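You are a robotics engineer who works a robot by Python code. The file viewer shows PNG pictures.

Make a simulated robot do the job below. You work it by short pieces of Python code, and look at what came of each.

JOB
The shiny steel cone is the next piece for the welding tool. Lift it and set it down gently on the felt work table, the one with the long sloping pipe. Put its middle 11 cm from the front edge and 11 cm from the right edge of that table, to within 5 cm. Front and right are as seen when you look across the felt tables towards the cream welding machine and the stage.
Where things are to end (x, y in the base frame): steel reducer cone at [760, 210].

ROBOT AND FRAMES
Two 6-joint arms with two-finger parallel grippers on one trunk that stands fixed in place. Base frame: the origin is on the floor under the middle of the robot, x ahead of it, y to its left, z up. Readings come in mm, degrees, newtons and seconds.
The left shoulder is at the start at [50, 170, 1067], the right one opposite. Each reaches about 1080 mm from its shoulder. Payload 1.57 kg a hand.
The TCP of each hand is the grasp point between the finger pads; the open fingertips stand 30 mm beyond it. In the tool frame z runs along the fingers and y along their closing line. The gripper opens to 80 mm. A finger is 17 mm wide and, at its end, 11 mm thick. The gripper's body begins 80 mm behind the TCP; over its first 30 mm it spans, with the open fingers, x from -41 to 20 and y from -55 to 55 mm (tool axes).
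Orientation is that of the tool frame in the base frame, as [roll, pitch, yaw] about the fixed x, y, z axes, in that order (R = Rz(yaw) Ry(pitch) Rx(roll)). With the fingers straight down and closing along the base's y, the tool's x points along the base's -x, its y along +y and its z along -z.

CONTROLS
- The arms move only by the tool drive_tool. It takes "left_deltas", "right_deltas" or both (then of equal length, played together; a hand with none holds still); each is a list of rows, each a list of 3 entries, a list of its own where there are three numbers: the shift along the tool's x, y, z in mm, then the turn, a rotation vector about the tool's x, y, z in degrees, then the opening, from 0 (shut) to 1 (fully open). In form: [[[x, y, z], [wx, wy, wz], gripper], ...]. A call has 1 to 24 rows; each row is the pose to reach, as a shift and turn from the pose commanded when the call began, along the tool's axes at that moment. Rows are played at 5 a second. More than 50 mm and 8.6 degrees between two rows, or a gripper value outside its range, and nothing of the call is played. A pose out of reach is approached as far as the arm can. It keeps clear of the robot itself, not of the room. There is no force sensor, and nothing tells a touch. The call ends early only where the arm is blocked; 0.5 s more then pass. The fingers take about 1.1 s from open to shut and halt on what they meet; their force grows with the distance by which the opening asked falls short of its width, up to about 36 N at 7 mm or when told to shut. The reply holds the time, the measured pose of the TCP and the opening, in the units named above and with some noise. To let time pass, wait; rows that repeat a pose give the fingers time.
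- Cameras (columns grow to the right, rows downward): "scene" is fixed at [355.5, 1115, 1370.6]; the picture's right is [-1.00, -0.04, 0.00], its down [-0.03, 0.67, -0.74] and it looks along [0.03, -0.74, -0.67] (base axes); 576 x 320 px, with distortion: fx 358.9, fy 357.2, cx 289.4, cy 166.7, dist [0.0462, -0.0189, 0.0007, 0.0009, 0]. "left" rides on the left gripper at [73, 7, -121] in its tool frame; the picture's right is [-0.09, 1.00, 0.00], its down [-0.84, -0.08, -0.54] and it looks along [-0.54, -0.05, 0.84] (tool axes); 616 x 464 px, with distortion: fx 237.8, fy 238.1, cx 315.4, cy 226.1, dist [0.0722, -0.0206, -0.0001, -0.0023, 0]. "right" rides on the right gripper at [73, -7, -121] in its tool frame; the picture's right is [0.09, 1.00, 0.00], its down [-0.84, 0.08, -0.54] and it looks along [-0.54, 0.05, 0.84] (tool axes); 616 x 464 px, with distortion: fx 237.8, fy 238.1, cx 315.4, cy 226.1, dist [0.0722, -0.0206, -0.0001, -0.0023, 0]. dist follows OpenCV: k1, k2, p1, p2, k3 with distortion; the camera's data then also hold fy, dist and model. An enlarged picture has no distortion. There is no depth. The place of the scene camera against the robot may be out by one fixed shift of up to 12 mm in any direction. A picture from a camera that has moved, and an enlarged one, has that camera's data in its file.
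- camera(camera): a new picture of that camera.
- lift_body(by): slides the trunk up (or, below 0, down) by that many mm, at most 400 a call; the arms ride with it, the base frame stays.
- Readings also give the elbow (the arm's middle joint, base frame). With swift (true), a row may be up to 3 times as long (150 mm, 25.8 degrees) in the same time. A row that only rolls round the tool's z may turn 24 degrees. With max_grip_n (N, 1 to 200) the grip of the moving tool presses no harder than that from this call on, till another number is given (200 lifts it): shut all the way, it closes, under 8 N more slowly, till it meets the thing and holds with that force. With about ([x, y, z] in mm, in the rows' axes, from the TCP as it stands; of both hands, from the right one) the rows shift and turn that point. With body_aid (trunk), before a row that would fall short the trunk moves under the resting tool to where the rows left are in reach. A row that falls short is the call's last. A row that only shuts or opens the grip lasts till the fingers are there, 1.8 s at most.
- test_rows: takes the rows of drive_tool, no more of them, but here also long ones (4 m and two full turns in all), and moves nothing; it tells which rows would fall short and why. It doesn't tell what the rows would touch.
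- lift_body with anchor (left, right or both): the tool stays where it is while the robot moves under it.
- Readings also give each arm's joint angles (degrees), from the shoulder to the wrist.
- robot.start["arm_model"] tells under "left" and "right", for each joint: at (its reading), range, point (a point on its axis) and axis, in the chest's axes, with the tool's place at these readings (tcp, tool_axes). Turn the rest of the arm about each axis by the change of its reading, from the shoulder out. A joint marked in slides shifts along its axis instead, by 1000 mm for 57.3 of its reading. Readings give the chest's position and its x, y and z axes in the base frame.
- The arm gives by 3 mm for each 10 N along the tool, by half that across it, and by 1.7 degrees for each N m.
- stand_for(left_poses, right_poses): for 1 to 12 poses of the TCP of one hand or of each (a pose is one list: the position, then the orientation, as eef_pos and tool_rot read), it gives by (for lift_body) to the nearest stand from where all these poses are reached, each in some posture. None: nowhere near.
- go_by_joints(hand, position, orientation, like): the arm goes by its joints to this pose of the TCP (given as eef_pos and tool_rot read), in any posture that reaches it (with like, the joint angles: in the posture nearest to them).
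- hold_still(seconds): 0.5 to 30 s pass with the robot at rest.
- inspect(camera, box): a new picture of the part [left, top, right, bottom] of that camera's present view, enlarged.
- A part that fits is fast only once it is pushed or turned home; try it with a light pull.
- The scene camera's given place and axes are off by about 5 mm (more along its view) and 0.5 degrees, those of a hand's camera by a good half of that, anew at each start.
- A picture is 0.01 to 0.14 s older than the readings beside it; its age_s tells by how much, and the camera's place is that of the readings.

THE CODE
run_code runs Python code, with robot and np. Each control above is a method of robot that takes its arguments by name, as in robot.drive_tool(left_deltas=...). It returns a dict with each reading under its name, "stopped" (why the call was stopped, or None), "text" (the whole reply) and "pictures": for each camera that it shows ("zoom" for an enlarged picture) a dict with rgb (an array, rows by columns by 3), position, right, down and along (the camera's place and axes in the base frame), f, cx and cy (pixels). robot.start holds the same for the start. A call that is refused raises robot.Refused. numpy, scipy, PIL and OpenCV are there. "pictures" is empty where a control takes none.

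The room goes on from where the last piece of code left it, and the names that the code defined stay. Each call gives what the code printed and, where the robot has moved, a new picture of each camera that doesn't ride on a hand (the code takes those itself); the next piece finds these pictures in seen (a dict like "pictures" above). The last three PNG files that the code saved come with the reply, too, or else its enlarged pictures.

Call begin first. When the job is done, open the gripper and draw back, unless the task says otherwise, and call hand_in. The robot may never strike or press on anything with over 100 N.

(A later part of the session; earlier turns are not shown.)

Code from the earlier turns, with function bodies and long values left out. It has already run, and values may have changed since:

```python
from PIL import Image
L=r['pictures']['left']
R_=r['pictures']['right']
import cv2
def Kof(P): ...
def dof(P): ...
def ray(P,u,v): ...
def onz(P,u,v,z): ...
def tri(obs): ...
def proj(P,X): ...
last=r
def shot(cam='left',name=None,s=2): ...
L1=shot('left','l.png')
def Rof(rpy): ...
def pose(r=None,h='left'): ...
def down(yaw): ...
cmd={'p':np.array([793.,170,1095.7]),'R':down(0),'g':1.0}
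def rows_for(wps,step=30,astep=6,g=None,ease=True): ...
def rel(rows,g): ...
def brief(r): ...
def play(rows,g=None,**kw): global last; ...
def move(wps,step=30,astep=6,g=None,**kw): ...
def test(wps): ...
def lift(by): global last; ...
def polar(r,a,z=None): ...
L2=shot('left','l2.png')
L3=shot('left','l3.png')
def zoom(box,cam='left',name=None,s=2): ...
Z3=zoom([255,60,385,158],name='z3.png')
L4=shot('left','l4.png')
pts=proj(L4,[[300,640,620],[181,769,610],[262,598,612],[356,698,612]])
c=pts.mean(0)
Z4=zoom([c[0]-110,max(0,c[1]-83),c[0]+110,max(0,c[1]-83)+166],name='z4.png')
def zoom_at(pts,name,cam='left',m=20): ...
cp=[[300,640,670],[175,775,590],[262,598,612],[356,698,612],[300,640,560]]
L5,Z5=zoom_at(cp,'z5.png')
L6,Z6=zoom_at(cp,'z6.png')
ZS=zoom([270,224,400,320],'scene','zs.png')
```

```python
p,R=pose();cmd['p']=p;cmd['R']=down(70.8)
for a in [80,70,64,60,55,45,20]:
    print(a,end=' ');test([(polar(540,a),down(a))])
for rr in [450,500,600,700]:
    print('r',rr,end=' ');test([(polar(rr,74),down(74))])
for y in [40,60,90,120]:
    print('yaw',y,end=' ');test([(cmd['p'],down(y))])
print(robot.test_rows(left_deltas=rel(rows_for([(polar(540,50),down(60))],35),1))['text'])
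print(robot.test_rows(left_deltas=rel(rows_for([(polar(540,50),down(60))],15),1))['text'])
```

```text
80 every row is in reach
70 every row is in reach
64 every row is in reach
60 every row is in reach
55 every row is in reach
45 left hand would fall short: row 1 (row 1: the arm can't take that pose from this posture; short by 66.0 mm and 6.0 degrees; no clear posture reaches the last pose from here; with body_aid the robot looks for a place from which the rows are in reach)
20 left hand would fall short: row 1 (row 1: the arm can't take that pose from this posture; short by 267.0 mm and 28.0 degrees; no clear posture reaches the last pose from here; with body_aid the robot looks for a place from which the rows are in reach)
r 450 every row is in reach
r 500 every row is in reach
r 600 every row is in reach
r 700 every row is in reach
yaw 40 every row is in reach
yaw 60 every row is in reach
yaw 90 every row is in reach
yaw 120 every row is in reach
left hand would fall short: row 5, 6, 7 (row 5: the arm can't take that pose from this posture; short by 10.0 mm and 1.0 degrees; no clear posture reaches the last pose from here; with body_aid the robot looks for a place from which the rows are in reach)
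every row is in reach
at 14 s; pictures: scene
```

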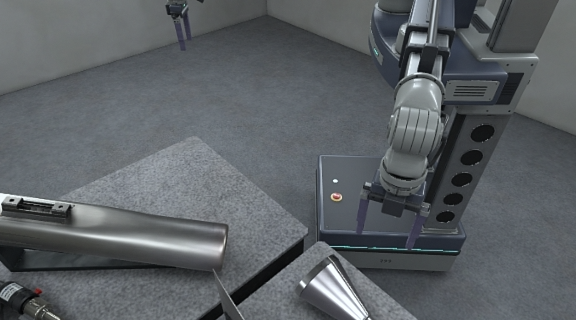

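```python
for dz in [-3,-2,-1,-0.5,0,0.5,1,2,3]:
    t=robot.test_rows(left_deltas=rel([(polar(540,20)+[0,0,dz],down(20))],1))['text']
    t2=robot.test_rows(left_deltas=rel([(cmd['p']+[0,0,dz],cmd['R'])],1))['text']
    print(dz,t[:130],'|',t2[:130])
print(robot.stand_for(left_poses=[[*polar(540,20),180,0,200]])['text'])
```

```text
-3 left hand would fall short: row 1 (row 1: the arm can't take that pose from this posture; short by 305.0 mm and 31.0 degrees; no c | left hand would fall short: row 1 (row 1: the arm can't take that pose from this posture; short by 3.0 mm and 0.0 degrees; no clea
-2 left hand would fall short: row 1 (row 1: the arm can't take that pose from this posture; short by 290.0 mm and 30.0 degrees; no c | every row is in reach
-1 left hand would fall short: row 1 (row 1: the arm can't take that pose from this posture; short by 279.0 mm and 29.0 degrees; no c | every row is in reach
-0.5 left hand would fall short: row 1 (row 1: the arm can't take that pose from this posture; short by 267.0 mm and 28.0 degrees; no c | every row is in reach
0 left hand would fall short: row 1 (row 1: the arm can't take that pose from this posture; short by 267.0 mm and 28.0 degrees; no c | every row is in reach
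0.5 left hand would fall short: row 1 (row 1: the arm can't take that pose from this posture; short by 256.0 mm and 26.0 degrees; anot | every row is in reach
1 left hand would fall short: row 1 (row 1: the arm can't take that pose from this posture; short by 256.0 mm and 26.0 degrees; anot | every row is in reach
2 every row is in reach | every row is in reach
3 every row is in reach | every row is in reach
by: 0.0
at 14 s; pictures: scene
```

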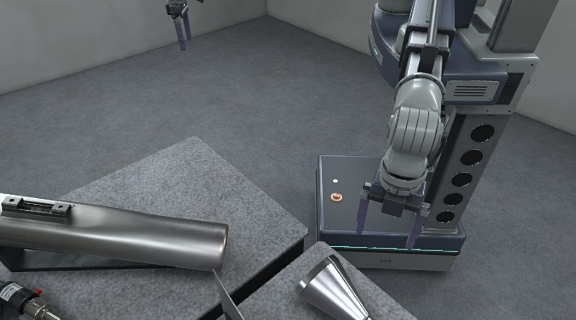

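```python
from scipy.optimize import least_squares
h=lambda P,u,v:(P,(u+0.5)/2-0.5,(v+0.5)/2-0.5)
print('seam rim',*tri([h(Z3,310,352),h(Z4,427,341),h(Z5,295,388),h(Z6,187,398),h(ZS,531,222)]))
print('seam jn',*tri([h(Z3,377,377),h(Z4,497,366),h(Z5,374,411),h(Z6,277,429),h(ZS,559,257)]))
print('seam end',*tri([h(Z3,858,621),h(Z4,960,574),h(Z5,897,642),h(Z6,876,702),h(ZS,790,597)]))
print('seam rim',*tri([h(Z3,310,352),h(Z4,427,341),h(Z5,295,388),h(Z6,187,398)]))
print('seam end',*tri([h(Z3,858,621),h(Z4,960,574),h(Z5,897,642),h(Z6,876,702)]))
obs={0:[(Z3,333,171),(Z3,206,748),(Z3,310,352),(Z3,262,440),(Z4,460,160),(Z4,355,692),(Z4,427,341),(Z5,309,166),(Z5,172,802),(Z5,295,388),(Z5,222,430),(Z5,243,620),(Z6,245,178),(Z6,133,805),(Z6,187,398),(ZS,531,222),(ZS,400,328),(ZS,308,440),(ZS,565,204)],
1:[(Z3,407,197),(Z3,377,377),(Z3,275,767),(Z3,335,570),(Z4,530,180),(Z4,497,366),(Z4,420,703),(Z5,398,197),(Z5,374,411),(Z5,255,815),(Z5,329,600),(Z6,339,206),(Z6,277,429),(Z6,213,827),(Z6,240,630),(ZS,559,257),(ZS,343,487),(ZS,603,239),(ZS,440,355)],
2:[(Z3,852,548),(Z3,797,746),(Z3,858,621),(Z4,955,500),(Z4,902,675),(Z4,960,574),(Z5,878,550),(Z5,825,762),(Z5,897,642),(Z6,875,609),(Z6,820,817),(Z6,876,702),(ZS,790,597)],
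3:[(Z3,1000,607),(Z3,945,785),(Z3,1003,680),(Z4,1085,548),(Z4,1095,610),(Z5,1037,605),(Z5,975,792),(Z5,1053,670),(Z6,1038,675),(Z6,985,856),(Z6,1040,760)]}
def circ(c,a,r,n=360):
    e1=np.cross([0,0,1.],a);e1/=np.linalg.norm(e1);e2=np.cross(a,e1);t=np.linspace(0,2*np.pi,n)
    return c+r*(np.outer(np.cos(t),e1)+np.outer(np.sin(t),e2))
def model(x):
    c=x[:3];az,el=np.radians(x[3:5]);a=np.array([np.cos(el)*np.cos(az),np.cos(el)*np.sin(az),np.sin(el)])
    return c,a,[(0,x[5]),(x[7],x[5]),(x[8],x[6]),(x[9],x[10])]
def pdist(q,pt):
    A=q[:-1];B=q[1:];d=B-A;t=np.clip(((pt-A)*d).sum(1)/np.maximum((d*d).sum(1),1e-9),0,1)
    return np.linalg.norm(A+d*t[:,None]-pt,axis=1).min()
def res(x):
    c,a,cs=model(x);out=[]
    for k,l in obs.items():
        X=circ(c+a*cs[k][0],a,cs[k][1])
        for o in l:
            P,u,v=h(*o);Xs=X+(x[11:14] if P is ZS else 0)
            out.append(pdist(proj(P,Xs),np.array([u,v]))/P['f']*np.linalg.norm(c-P['position']))
    return np.r_[out,x[11:14]/10]
f=least_squares(res,[318,640,630,137,-12,65,22,16,150,185,21,0,0,0.],loss='soft_l1')
print(f.x,np.abs(f.fun).max());cx0=f.x
c,a,cs=model(f.x);print(c,a*100)
for s,r in cs: X=circ(c+a*s,a,r);print(s,r,c+a*s,X[:,2].min(),X[:,2].max())
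def overlay(P,x,name,s=2,off=0):
    im=cv2.resize(P['rgb'],None,fx=s,fy=s,interpolation=cv2.INTER_CUBIC).copy()
    c,a,cs=model(x)
    for ss,r in cs:
        q=(proj(P,circ(c+a*ss+off,a,r))+0.5)*s-0.5
        cv2.polylines(im,[q.astype(np.int32)],False,(0,255,0),1)
    Image.fromarray(im).save(name)
overlay(Z5,f.x,'o5.png');overlay(L2,f.x,'o2.png');overlay(ZS,f.x,'os.png',off=f.x[11:14])
```

```text
seam rim [290.9 625.1 656.2] [1.3441630305166012, 2.9477584100459935, 0.42855211068694576, 3.5602345324199227, 6.96841228957832]
seam jn [280.9 636.4 651.7] [1.4251346732431571, 2.6451364307028, 0.7072131640163944, 3.4290627625125043, 6.314128243813152]
seam end [205.8 740.4 617.7] [2.2110010647025438, 1.6205726085186023, 1.8668118496613855, 2.1756520242895556, 2.58032183446138]
seam rim [289.8 623.5 668.6] [0.35839401125981396, 1.3914804571963182, 0.6461183403019328, 0.953529283739414]
seam end [206.6 735.7 630.8] [0.33171825618746004, 1.6129833834986107, 0.571114911047932, 1.4106648938595852]
[318.2 642.5 621.  134.7  -7.1  65.2  25.8  15.7 143.6 185.7  23.8  -6.3
   0.4 -22.4] 4.041659543954662
[318.2 642.5 621. ] [-69.8  70.5 -12.3]
0 65.18946711025535 [318.2 642.5 621. ] 556.3124698590324 685.6959427027986
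15.696176404656 65.18946711025535 [307.3 653.6 619.1] 554.3777526207847 683.7612254645509
143.57865766580636 25.79324161444619 [218.  743.7 603.3] 577.7103345511689 628.9029477739637
185.67958022119683 23.818503835998925 [188.6 773.4 598.1] 574.4806176892328 621.7539101527527
at 14 s; pictures: o5.png, o2.png, os.png
```

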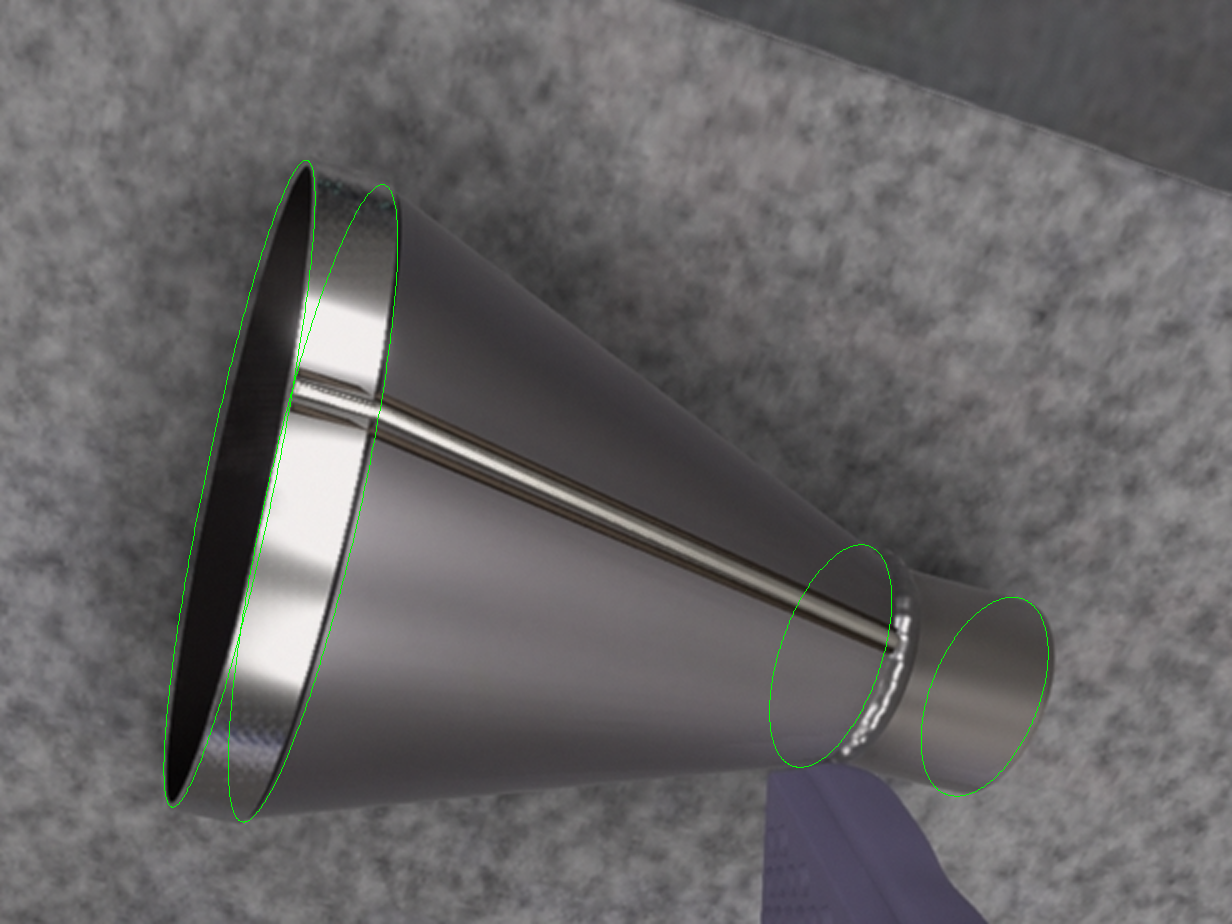

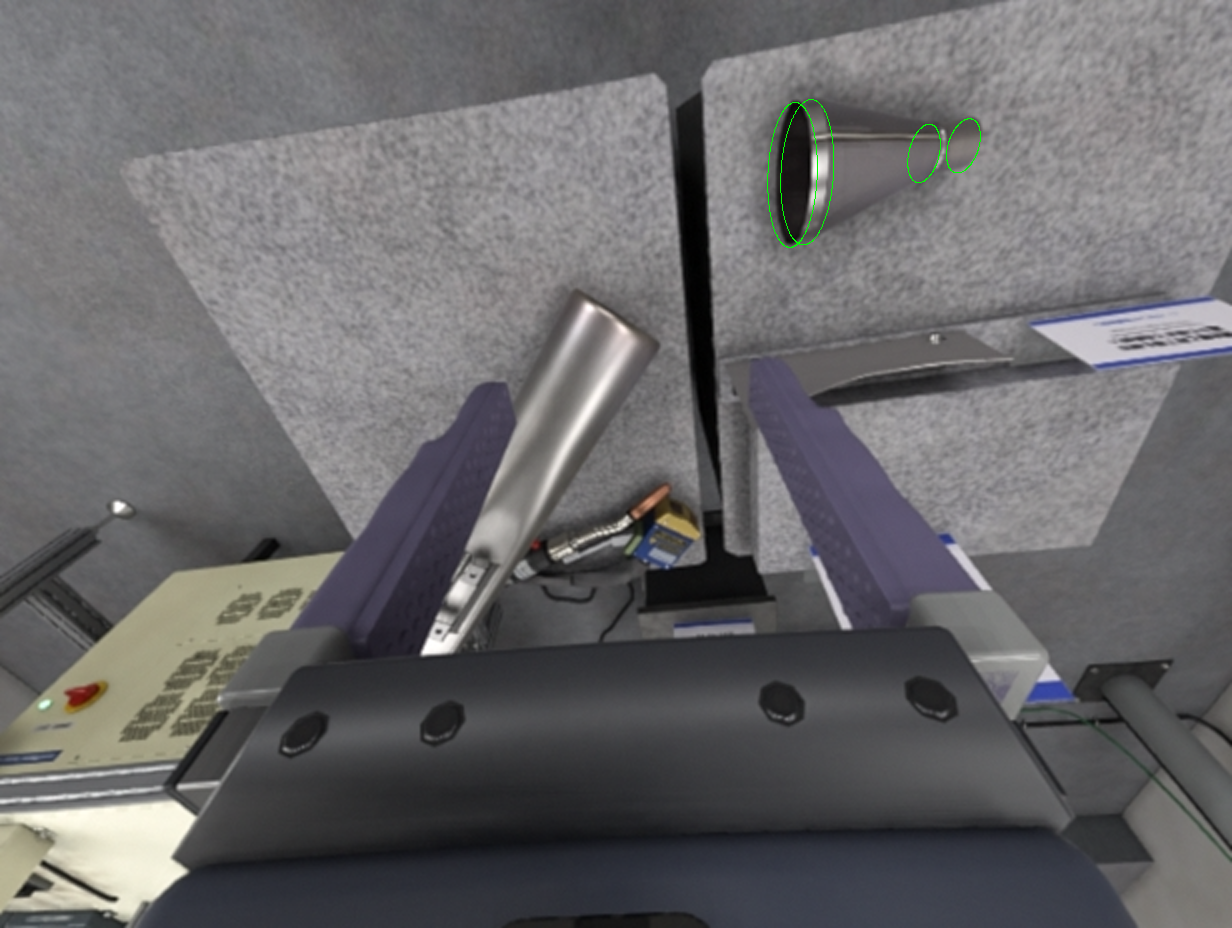

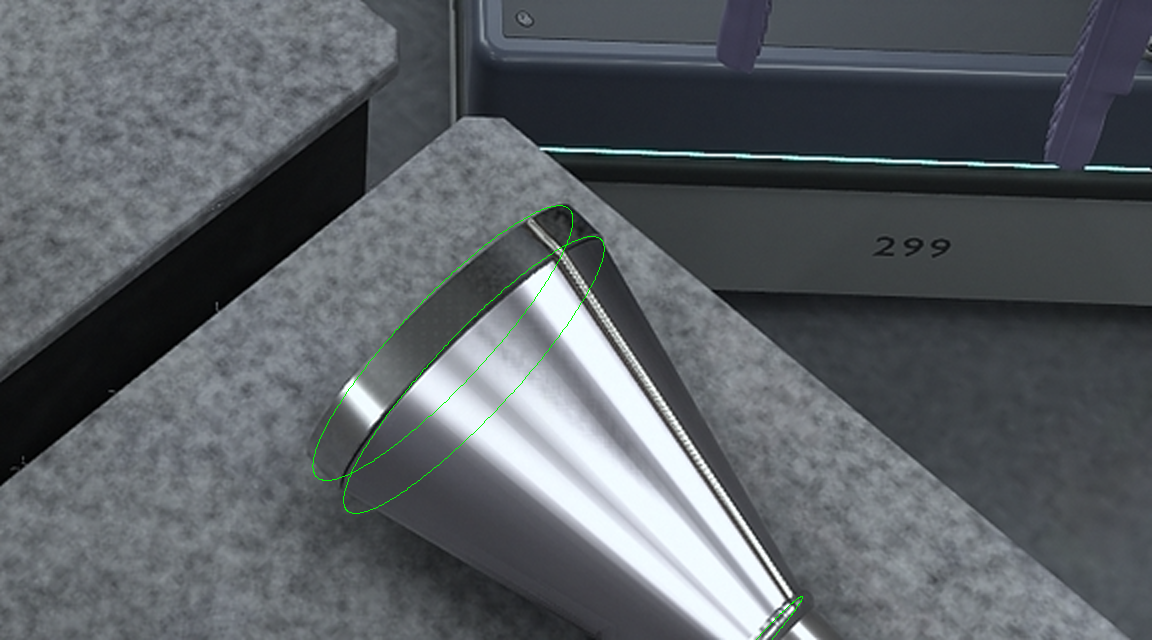

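```python
def ortho(P,z,x0,y0,w,hh,res_=1.0):
    xs=x0+np.arange(int(w/res_))*res_;ys=y0+np.arange(int(hh/res_))*res_
    X,Y=np.meshgrid(xs,ys);q=proj(P,np.c_[X.ravel(),Y.ravel(),np.full(X.size,z)]).reshape(*X.shape,2).astype(np.float32)
    return cv2.remap(P['rgb'],q[...,0],q[...,1],cv2.INTER_LINEAR)
def hp(im): 
    g=im.astype(np.float32).mean(2);return cv2.GaussianBlur(g,(0,0),1.5)-cv2.GaussianBlur(g,(0,0),8)
def zsearch(P,Q,box,zs=np.arange(545,605,2.)):
    out=[]
    for z in zs:
        a_=hp(ortho(P,z,*box));b_=hp(ortho(Q,z,*box));out.append(np.corrcoef(a_.ravel(),b_.ravel())[0,1])
    i=np.argmax(out);return zs[i],round(out[i],2)
for P,Q,n in [(L5,L6,'56'),(L4,L6,'46'),(L4,L5,'45'),(L2,L4,'24'),(L2,L6,'26'),(L2,L3,'23'),(L3,L4,'34')]:
    print(n,'t2',zsearch(P,Q,(270,550,50,40)),zsearch(P,Q,(60,780,80,80)),'t1',zsearch(P,Q,(390,480,70,70)))
print('t1',zsearch(L,L1,(700,170,120,120)),zsearch(L,R_,(720,130,100,100)),zsearch(L1,L2,(650,200,150,150)))
def ell(c,a,r,k,roll,n=360):
    e1=np.cross([0,0,1.],a);e1/=np.linalg.norm(e1);e2=np.cross(a,e1);t=np.linspace(0,2*np.pi,n)
    ro=np.radians(roll);e1,e2=e1*np.cos(ro)+e2*np.sin(ro),-e1*np.sin(ro)+e2*np.cos(ro)
    return c+r*(np.outer(np.cos(t),e1)+k*np.outer(np.sin(t),e2))
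def rings(x):
    c,a,cs=model(x)
    e1=np.cross([0,0,1.],a);e1/=np.linalg.norm(e1);e2=np.cross(a,e1)
    return [ell(c+a*s+(e2*x[17]+e1*x[18])*(i>1),a,r,x[14] if i<2 else x[15],x[16]) for i,(s,r) in enumerate(cs)]
obs[0]+= [(L2,777,170),(L2,800,101),(L2,791,243),(L2,812,170)]
obs[3]+= [(L2,982,136)]
def res2(x):
    rs=rings(x);out=[]
    for k,l in obs.items():
        for o in l:
            P,u,v=h(*o);Xs=rs[k]+(x[11:14] if P is ZS else 0)
            out.append(pdist(proj(P,Xs),np.array([u,v]))/P['f']*np.linalg.norm(x[:3]-P['position'])*(0.4 if P is L2 else 1))
    return np.r_[out,x[11:14]/6,x[16]/10,x[17]/20,x[18]/20]
f=least_squares(res2,np.r_[cx0[:11],0,0,0,0.9,0.9,0,0,0],loss='soft_l1');cx1=f.x
print(np.round(f.x,2).tolist(),np.abs(f.fun).max(),f.cost)
for X in rings(f.x): print(X.mean(0),X[:,2].min(),X[:,2].max())
def overlay(P,rs,name,s=2,off=0):
    im=cv2.resize(P['rgb'],None,fx=s,fy=s,interpolation=cv2.INTER_CUBIC).copy()
    for X in rs:
        q=(proj(P,X+off)+0.5)*s-0.5
        cv2.polylines(im,[q.astype(np.int32)],False,(0,255,0),1)
    Image.fromarray(im).save(name)
overlay(Z5,rings(cx1),'o5.png');overlay(L2,rings(cx1),'o2.png');overlay(ZS,rings(cx1),'os.png',off=f.x[11:14])
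```

```text
56 t2 (np.float64(579.0), np.float64(0.93)) (np.float64(577.0), np.float64(0.48)) t1 (np.float64(579.0), np.float64(0.97))
46 t2 (np.float64(571.0), np.float64(0.82)) (np.float64(561.0), np.float64(0.43)) t1 (np.float64(571.0), np.float64(0.88))
45 t2 (np.float64(591.0), np.float64(0.95)) (np.float64(595.0), np.float64(0.93)) t1 (np.float64(585.0), np.float64(0.95))
24 t2 (np.float64(585.0), np.float64(0.95)) (np.float64(589.0), np.float64(0.98)) t1 (np.float64(583.0), np.float64(0.9))
26 t2 (np.float64(581.0), np.float64(0.72)) (np.float64(581.0), np.float64(0.33)) t1 (np.float64(581.0), np.float64(0.69))
23 t2 (np.float64(585.0), np.float64(0.92)) (np.float64(585.0), np.float64(0.85)) t1 (np.float64(585.0), np.float64(0.91))
34 t2 (np.float64(583.0), np.float64(0.97)) (np.float64(577.0), np.float64(0.94)) t1 (np.float64(581.0), np.float64(0.97))
t1 (np.float64(587.0), np.float64(0.93)) (np.float64(581.0), np.float64(0.72)) (np.float64(587.0), np.float64(0.9))
[316.85, 642.8, 630.21, 134.93, -8.84, 65.43, 25.5, 15.31, 141.33, 181.88, 24.81, -2.57, 10.63, -3.43, 0.64, 1.36, -1.6, -5.82, -0.1] 2.13875230956979 13.349368727680229
[316.7 642.7 630.2] 588.531418371001 671.886295850947
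[306.  653.4 627.9] 586.1789320462946 669.5338095262406
[218.9 741.1 602.7] 568.5941838640172 636.8930881175825
[190.6 769.4 596.5] 563.2919238164964 629.734436084119
at 14 s; pictures: o5.png, o2.png, os.png
```

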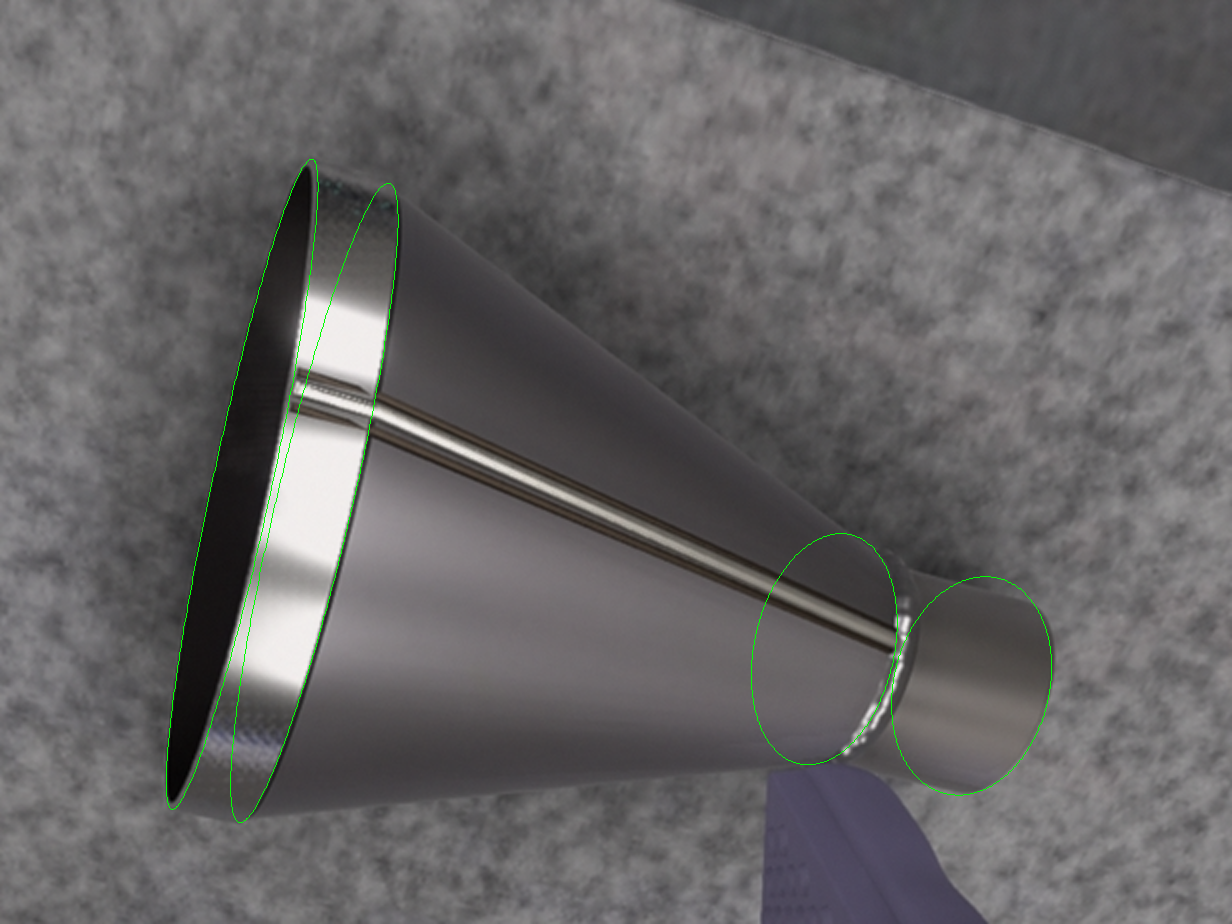

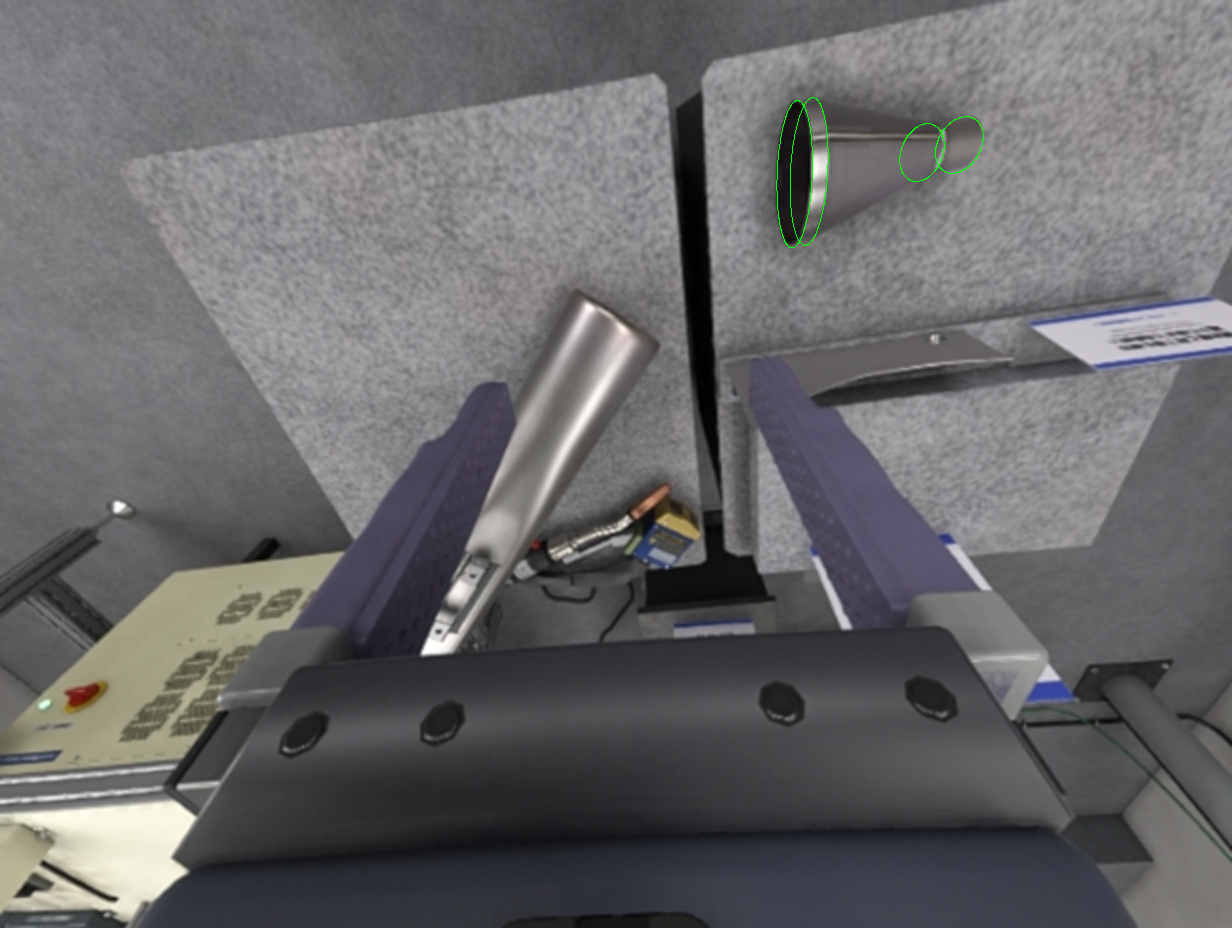

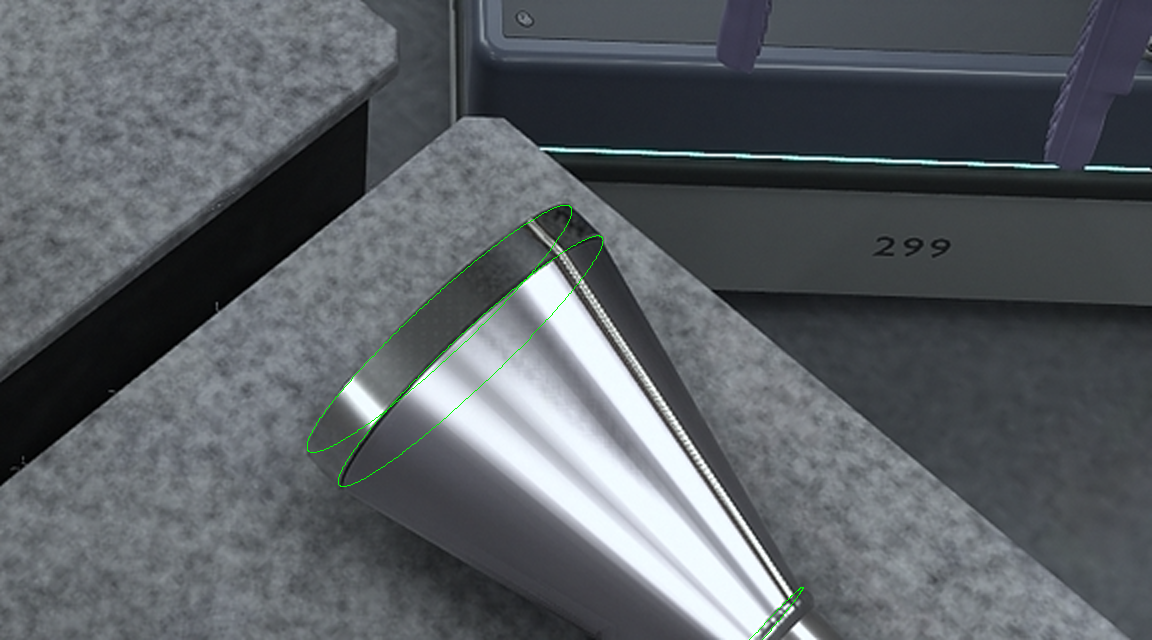

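```python
def res3(x):
    rs=rings(x)
    return np.r_[res2(x),(x[15]-1)*100,(rs[1][:,2].min()-584),(rs[3][:,2].min()-584)]
f=least_squares(res3,np.r_[cx1[:15],1,0,0,0],loss='soft_l1');cx2=f.x
print(np.round(f.x,2).tolist(),np.abs(f.fun).max(),f.cost)
for X in rings(f.x): print(X[:-1].mean(0),X[:,2].min(),X[:,2].max())
def goj(p,R):
    global last
    r=robot.go_by_joints(hand='left',position=[float(v) for v in p],orientation=R.as_euler('xyz',degrees=True).tolist(),like=last['left_joint angles']);last=r
    cmd['p']=np.array(p,float);cmd['R']=R;brief(r);return r
r=goj([200,760,856.5],down(135));print(r['text'])
npts=[[200,760,640],[175,790,590],[230,770,600],[190,730,600],[260,700,650]]
L7,Z7=zoom_at(cp,'z7.png');overlay(L7,rings(cx2),'o7.png')
```

```text
[316.8, 642.66, 629.43, 134.89, -8.7, 65.42, 24.35, 15.3, 140.95, 181.86, 22.77, -2.71, 11.29, -2.17, 0.66, 1.0, -2.68, 4.37, 1.0] 2.100741977862035 14.257539671235158
[316.8 642.7 629.4] 586.4963379432587 672.3599963116102
[306.1 653.4 627.1] 584.1818709428006 670.0455293111521
[217.3 741.1 612.4] 588.3778941462966 636.4784751856861
[188.8 769.8 606.2] 583.7480921659266 628.7331060496616
t 16.1 pos [200.4, 760.6, 856.5] rot [179.7, -0.1, -45.0] gap 80.0 j [75.7, 0.0, 5.4, 6.6, -0.2, -90.2, 59.3] stopped None
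time: 16.1
left_eef_pos: [200.4, 760.6, 856.5]
left_tool_rot: [179.7, -0.1, -45.0]
left_finger_gap: 80.0
left_joint angles: [75.7, 0.0, 5.4, 6.6, -0.2, -90.2, 59.3]
left_elbow: [177.4, 664.6, 1079.0]
right_eef_pos: [792.4, -169.8, 856.4]
right_tool_rot: [-179.8, -0.1, -179.9]
right_finger_gap: 80.1
right_joint angles: [0.0, 0.0, 8.5, 11.1, 0.0, -90.1, 0.0]
right_elbow: [692.1, -171.9, 1078.8]
trunk travel left (down, up): [-582.0, 388.0]
chest position: [-0.1, 1.1, 1076.8]
chest axes: [[1.0, 0.0, -0.0002], [0.0, 1.0, -0.0008], [0.0002, 0.0008, 1.0]]
at 16 s; pictures: scene, z7.png, o7.png
```

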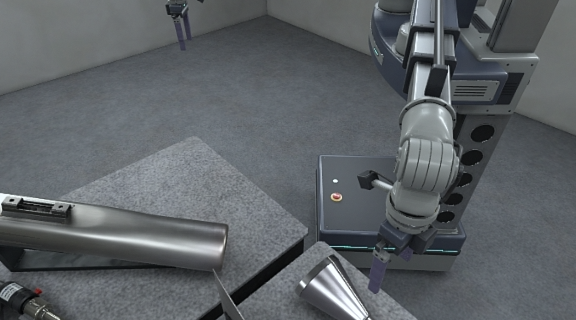

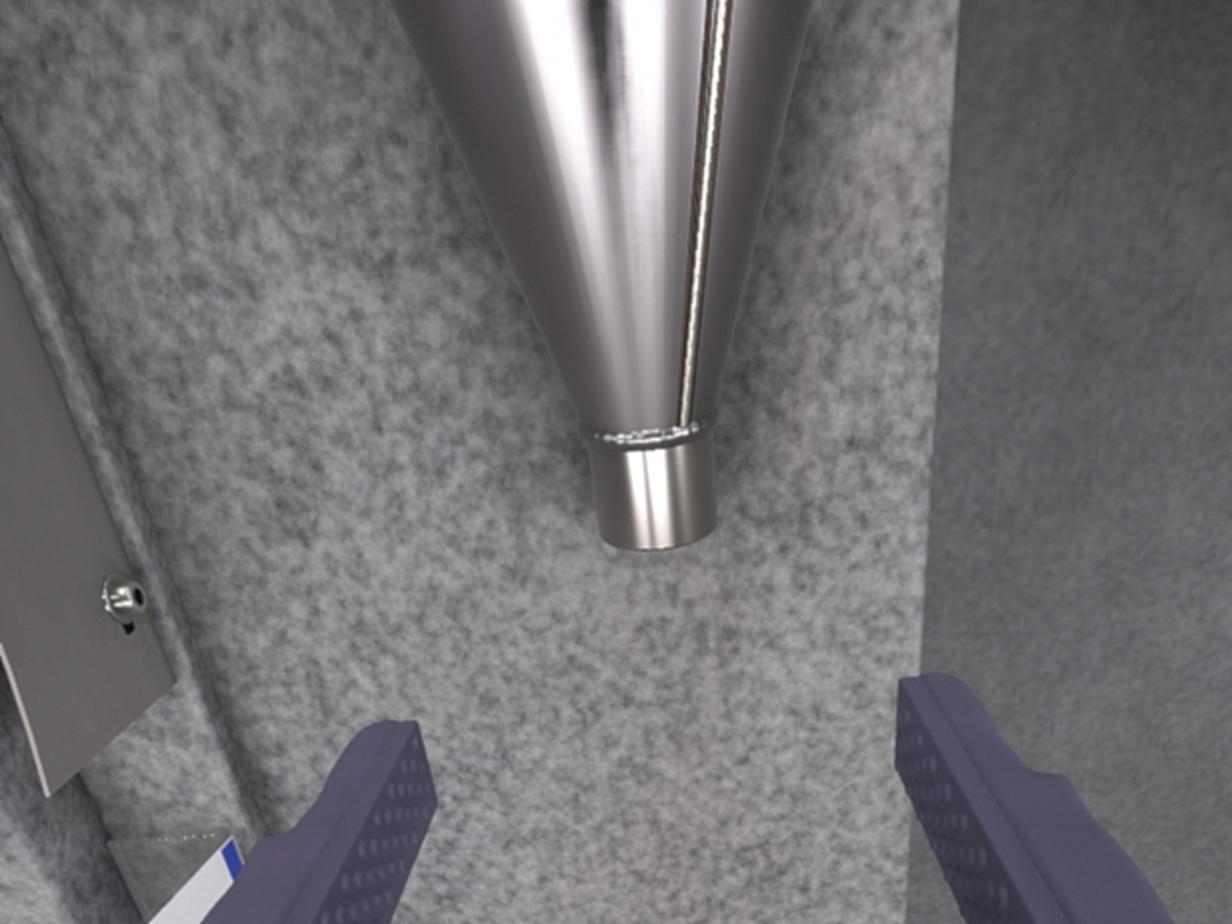

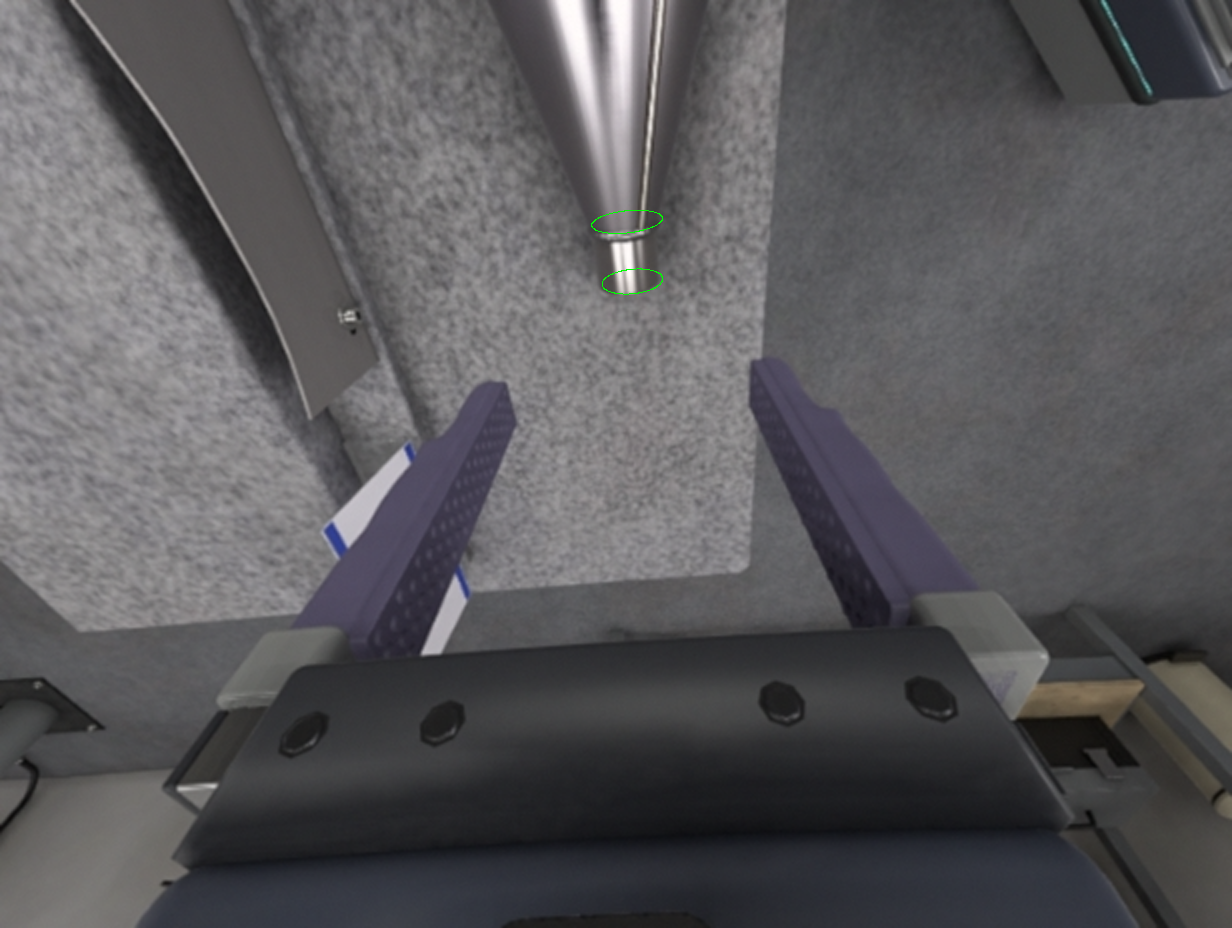

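```python
lift(-150)
def toolpts(pts,r=None):
    p,R=pose(r);return p+R.apply(np.array(pts,float))
def view(name,box=(200,90,430,263),extra=None,rs=None):
    P=zoom(box)
    im=cv2.resize(P['rgb'],None,fx=2,fy=2,interpolation=cv2.INTER_CUBIC).copy()
    for X in (rs or []):
        cv2.polylines(im,[((proj(P,X)+0.5)*2-0.5).astype(np.int32)],False,(0,255,0),1)
    for X in (extra or []):
        cv2.polylines(im,[((proj(P,X)+0.5)*2-0.5).astype(np.int32)],False,(255,255,0),1)
    Image.fromarray(im).save(name);return P
def fing(g=40,zz=30): return [toolpts([[8.5,s*g,zz-30],[8.5,s*g,zz],[-8.5,s*g,zz],[-8.5,s*g,zz-30]]) for s in (-1,1)]
Z8=view('z8.png',rs=rings(cx2),extra=fing())
Image.fromarray(Z8['rgb']).resize((1232,924),Image.LANCZOS).save('z8r.png')
```

```text
t 18.4 pos [199.9, 760.4, 705.3] rot [179.7, -0.1, -45.1] gap 80.0 j [75.7, 0.0, 5.4, 6.6, -0.2, -90.2, 59.2] stopped None
at 18 s; pictures: scene, z8.png, z8r.png
```

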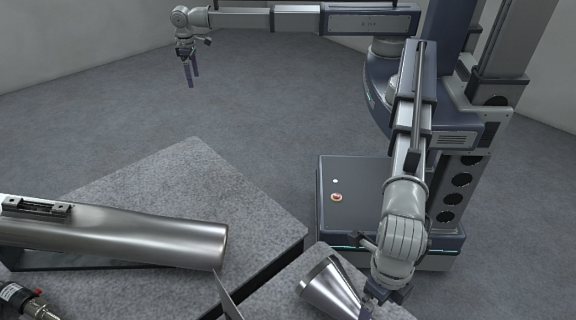

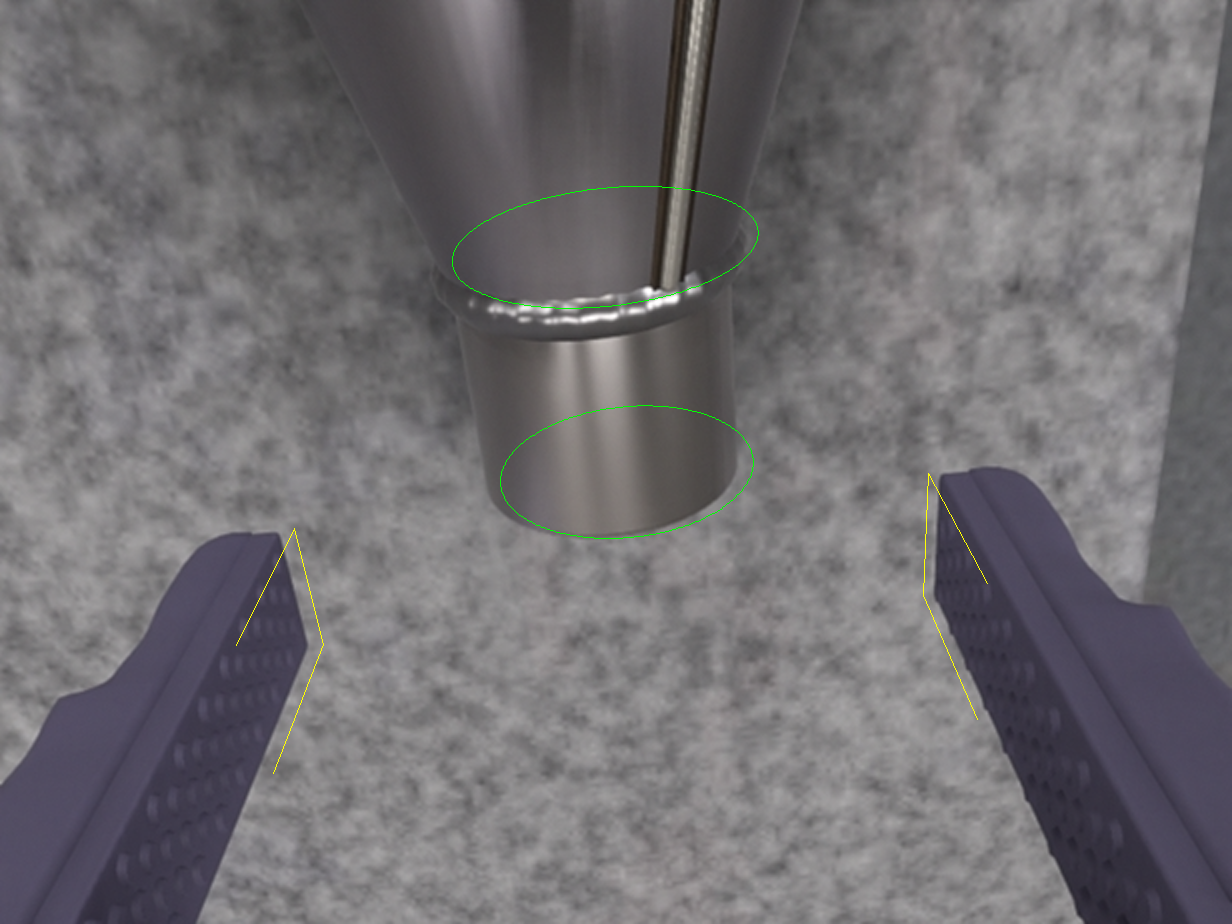

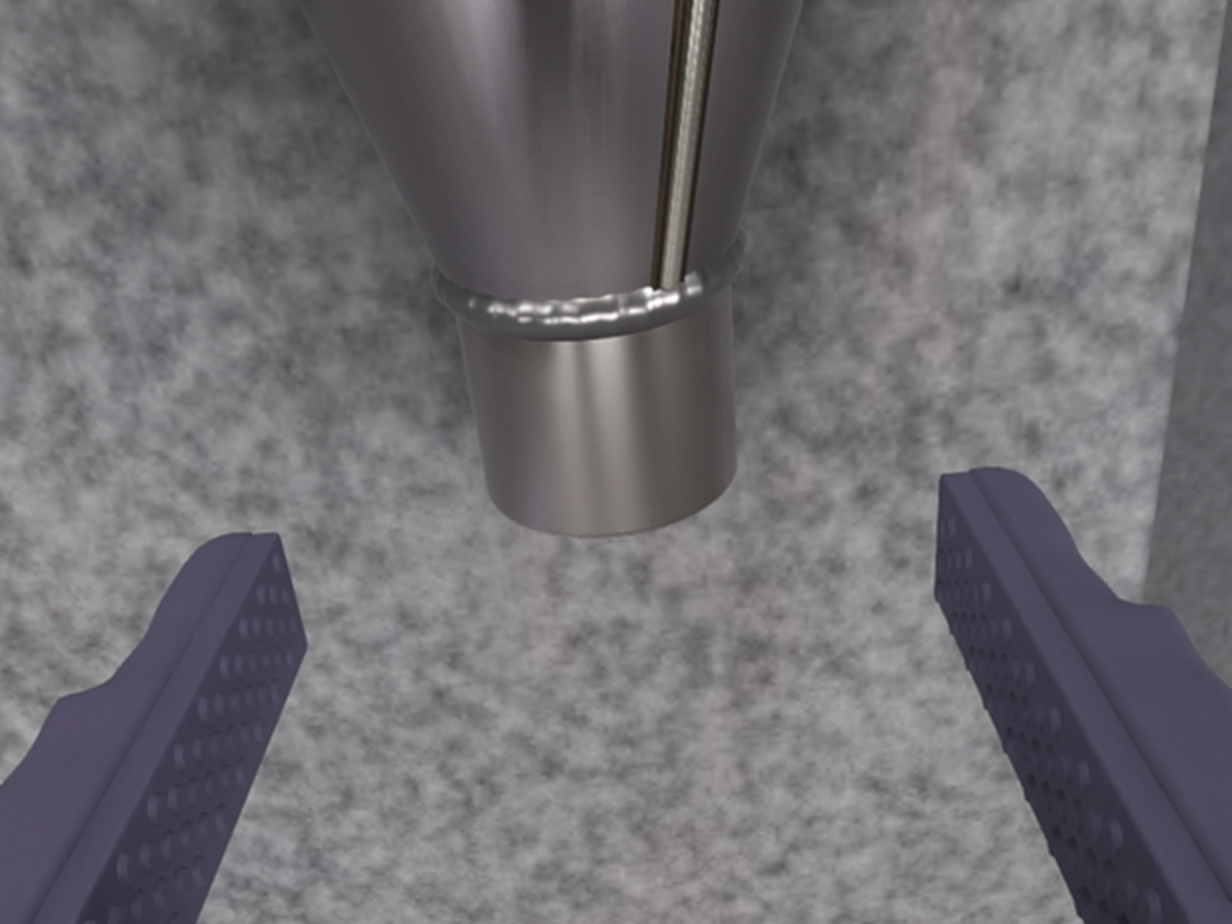

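```python
print(zsearch(Z7,Z8,(140,715,25,25)),zsearch(L7,Z8,(225,795,25,25)),zsearch(L5,Z8,(225,795,25,25)))
move([([205.3,756.3,cmd['p'][2]],down(135))],step=5)
lift(-55)
rs=[X+[1.6,1.6,0] for X in rings(cx2)]
Z9=view('z9.png',box=(200,130,430,303),rs=rs,extra=fing())
```

```text
(np.float64(579.0), np.float64(0.99)) (np.float64(581.0), np.float64(0.98)) (np.float64(565.0), np.float64(0.16))
t 19.3 pos [205.4, 755.7, 706.2] rot [179.7, -0.1, -45.1] gap 80.0 j [75.1, 0.0, 5.3, 6.6, -0.2, -90.2, 59.8] stopped None
t 20.6 pos [204.6, 756.3, 651.9] rot [179.7, -0.1, -45.1] gap 80.0 j [75.1, 0.0, 5.3, 6.5, -0.2, -90.2, 59.7] stopped None
at 21 s; pictures: scene, z9.png
```

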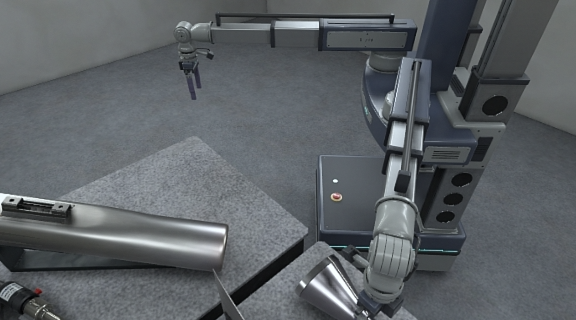

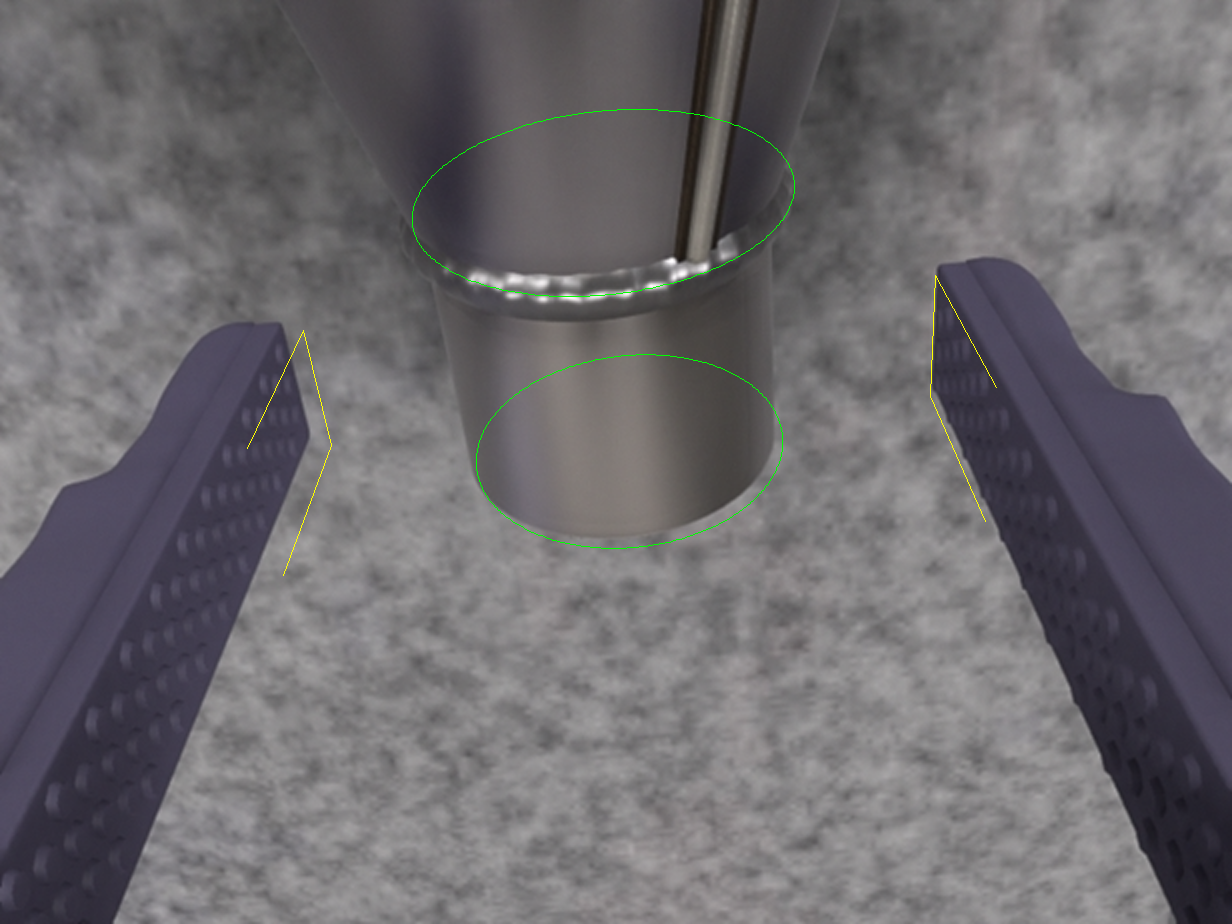

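```python
lift(-31)
Z10=view('z10.png',box=(200,150,430,323),rs=rs,extra=fing())
SA=zoom([270,224,400,320],'scene','sa.png')
def grip(g,n=3,**kw): return play([(cmd['p'].copy(),cmd['R'])]*n,g=g,**kw)
grip(0.7,2)
Z11=view('z11.png',box=(200,150,430,323))
```

```text
t 21.6 pos [204.9, 755.7, 618.9] rot [179.7, -0.1, -45.1] gap 80.0 j [75.1, 0.0, 5.3, 6.6, -0.2, -90.2, 59.7] stopped None
t 22.5 pos [205.1, 755.2, 618.9] rot [179.7, -0.1, -45.1] gap 56.2 j [75.1, 0.0, 5.3, 6.6, -0.2, -90.3, 59.8] stopped None
at 23 s; pictures: scene, z10.png, sa.png, z11.png
```

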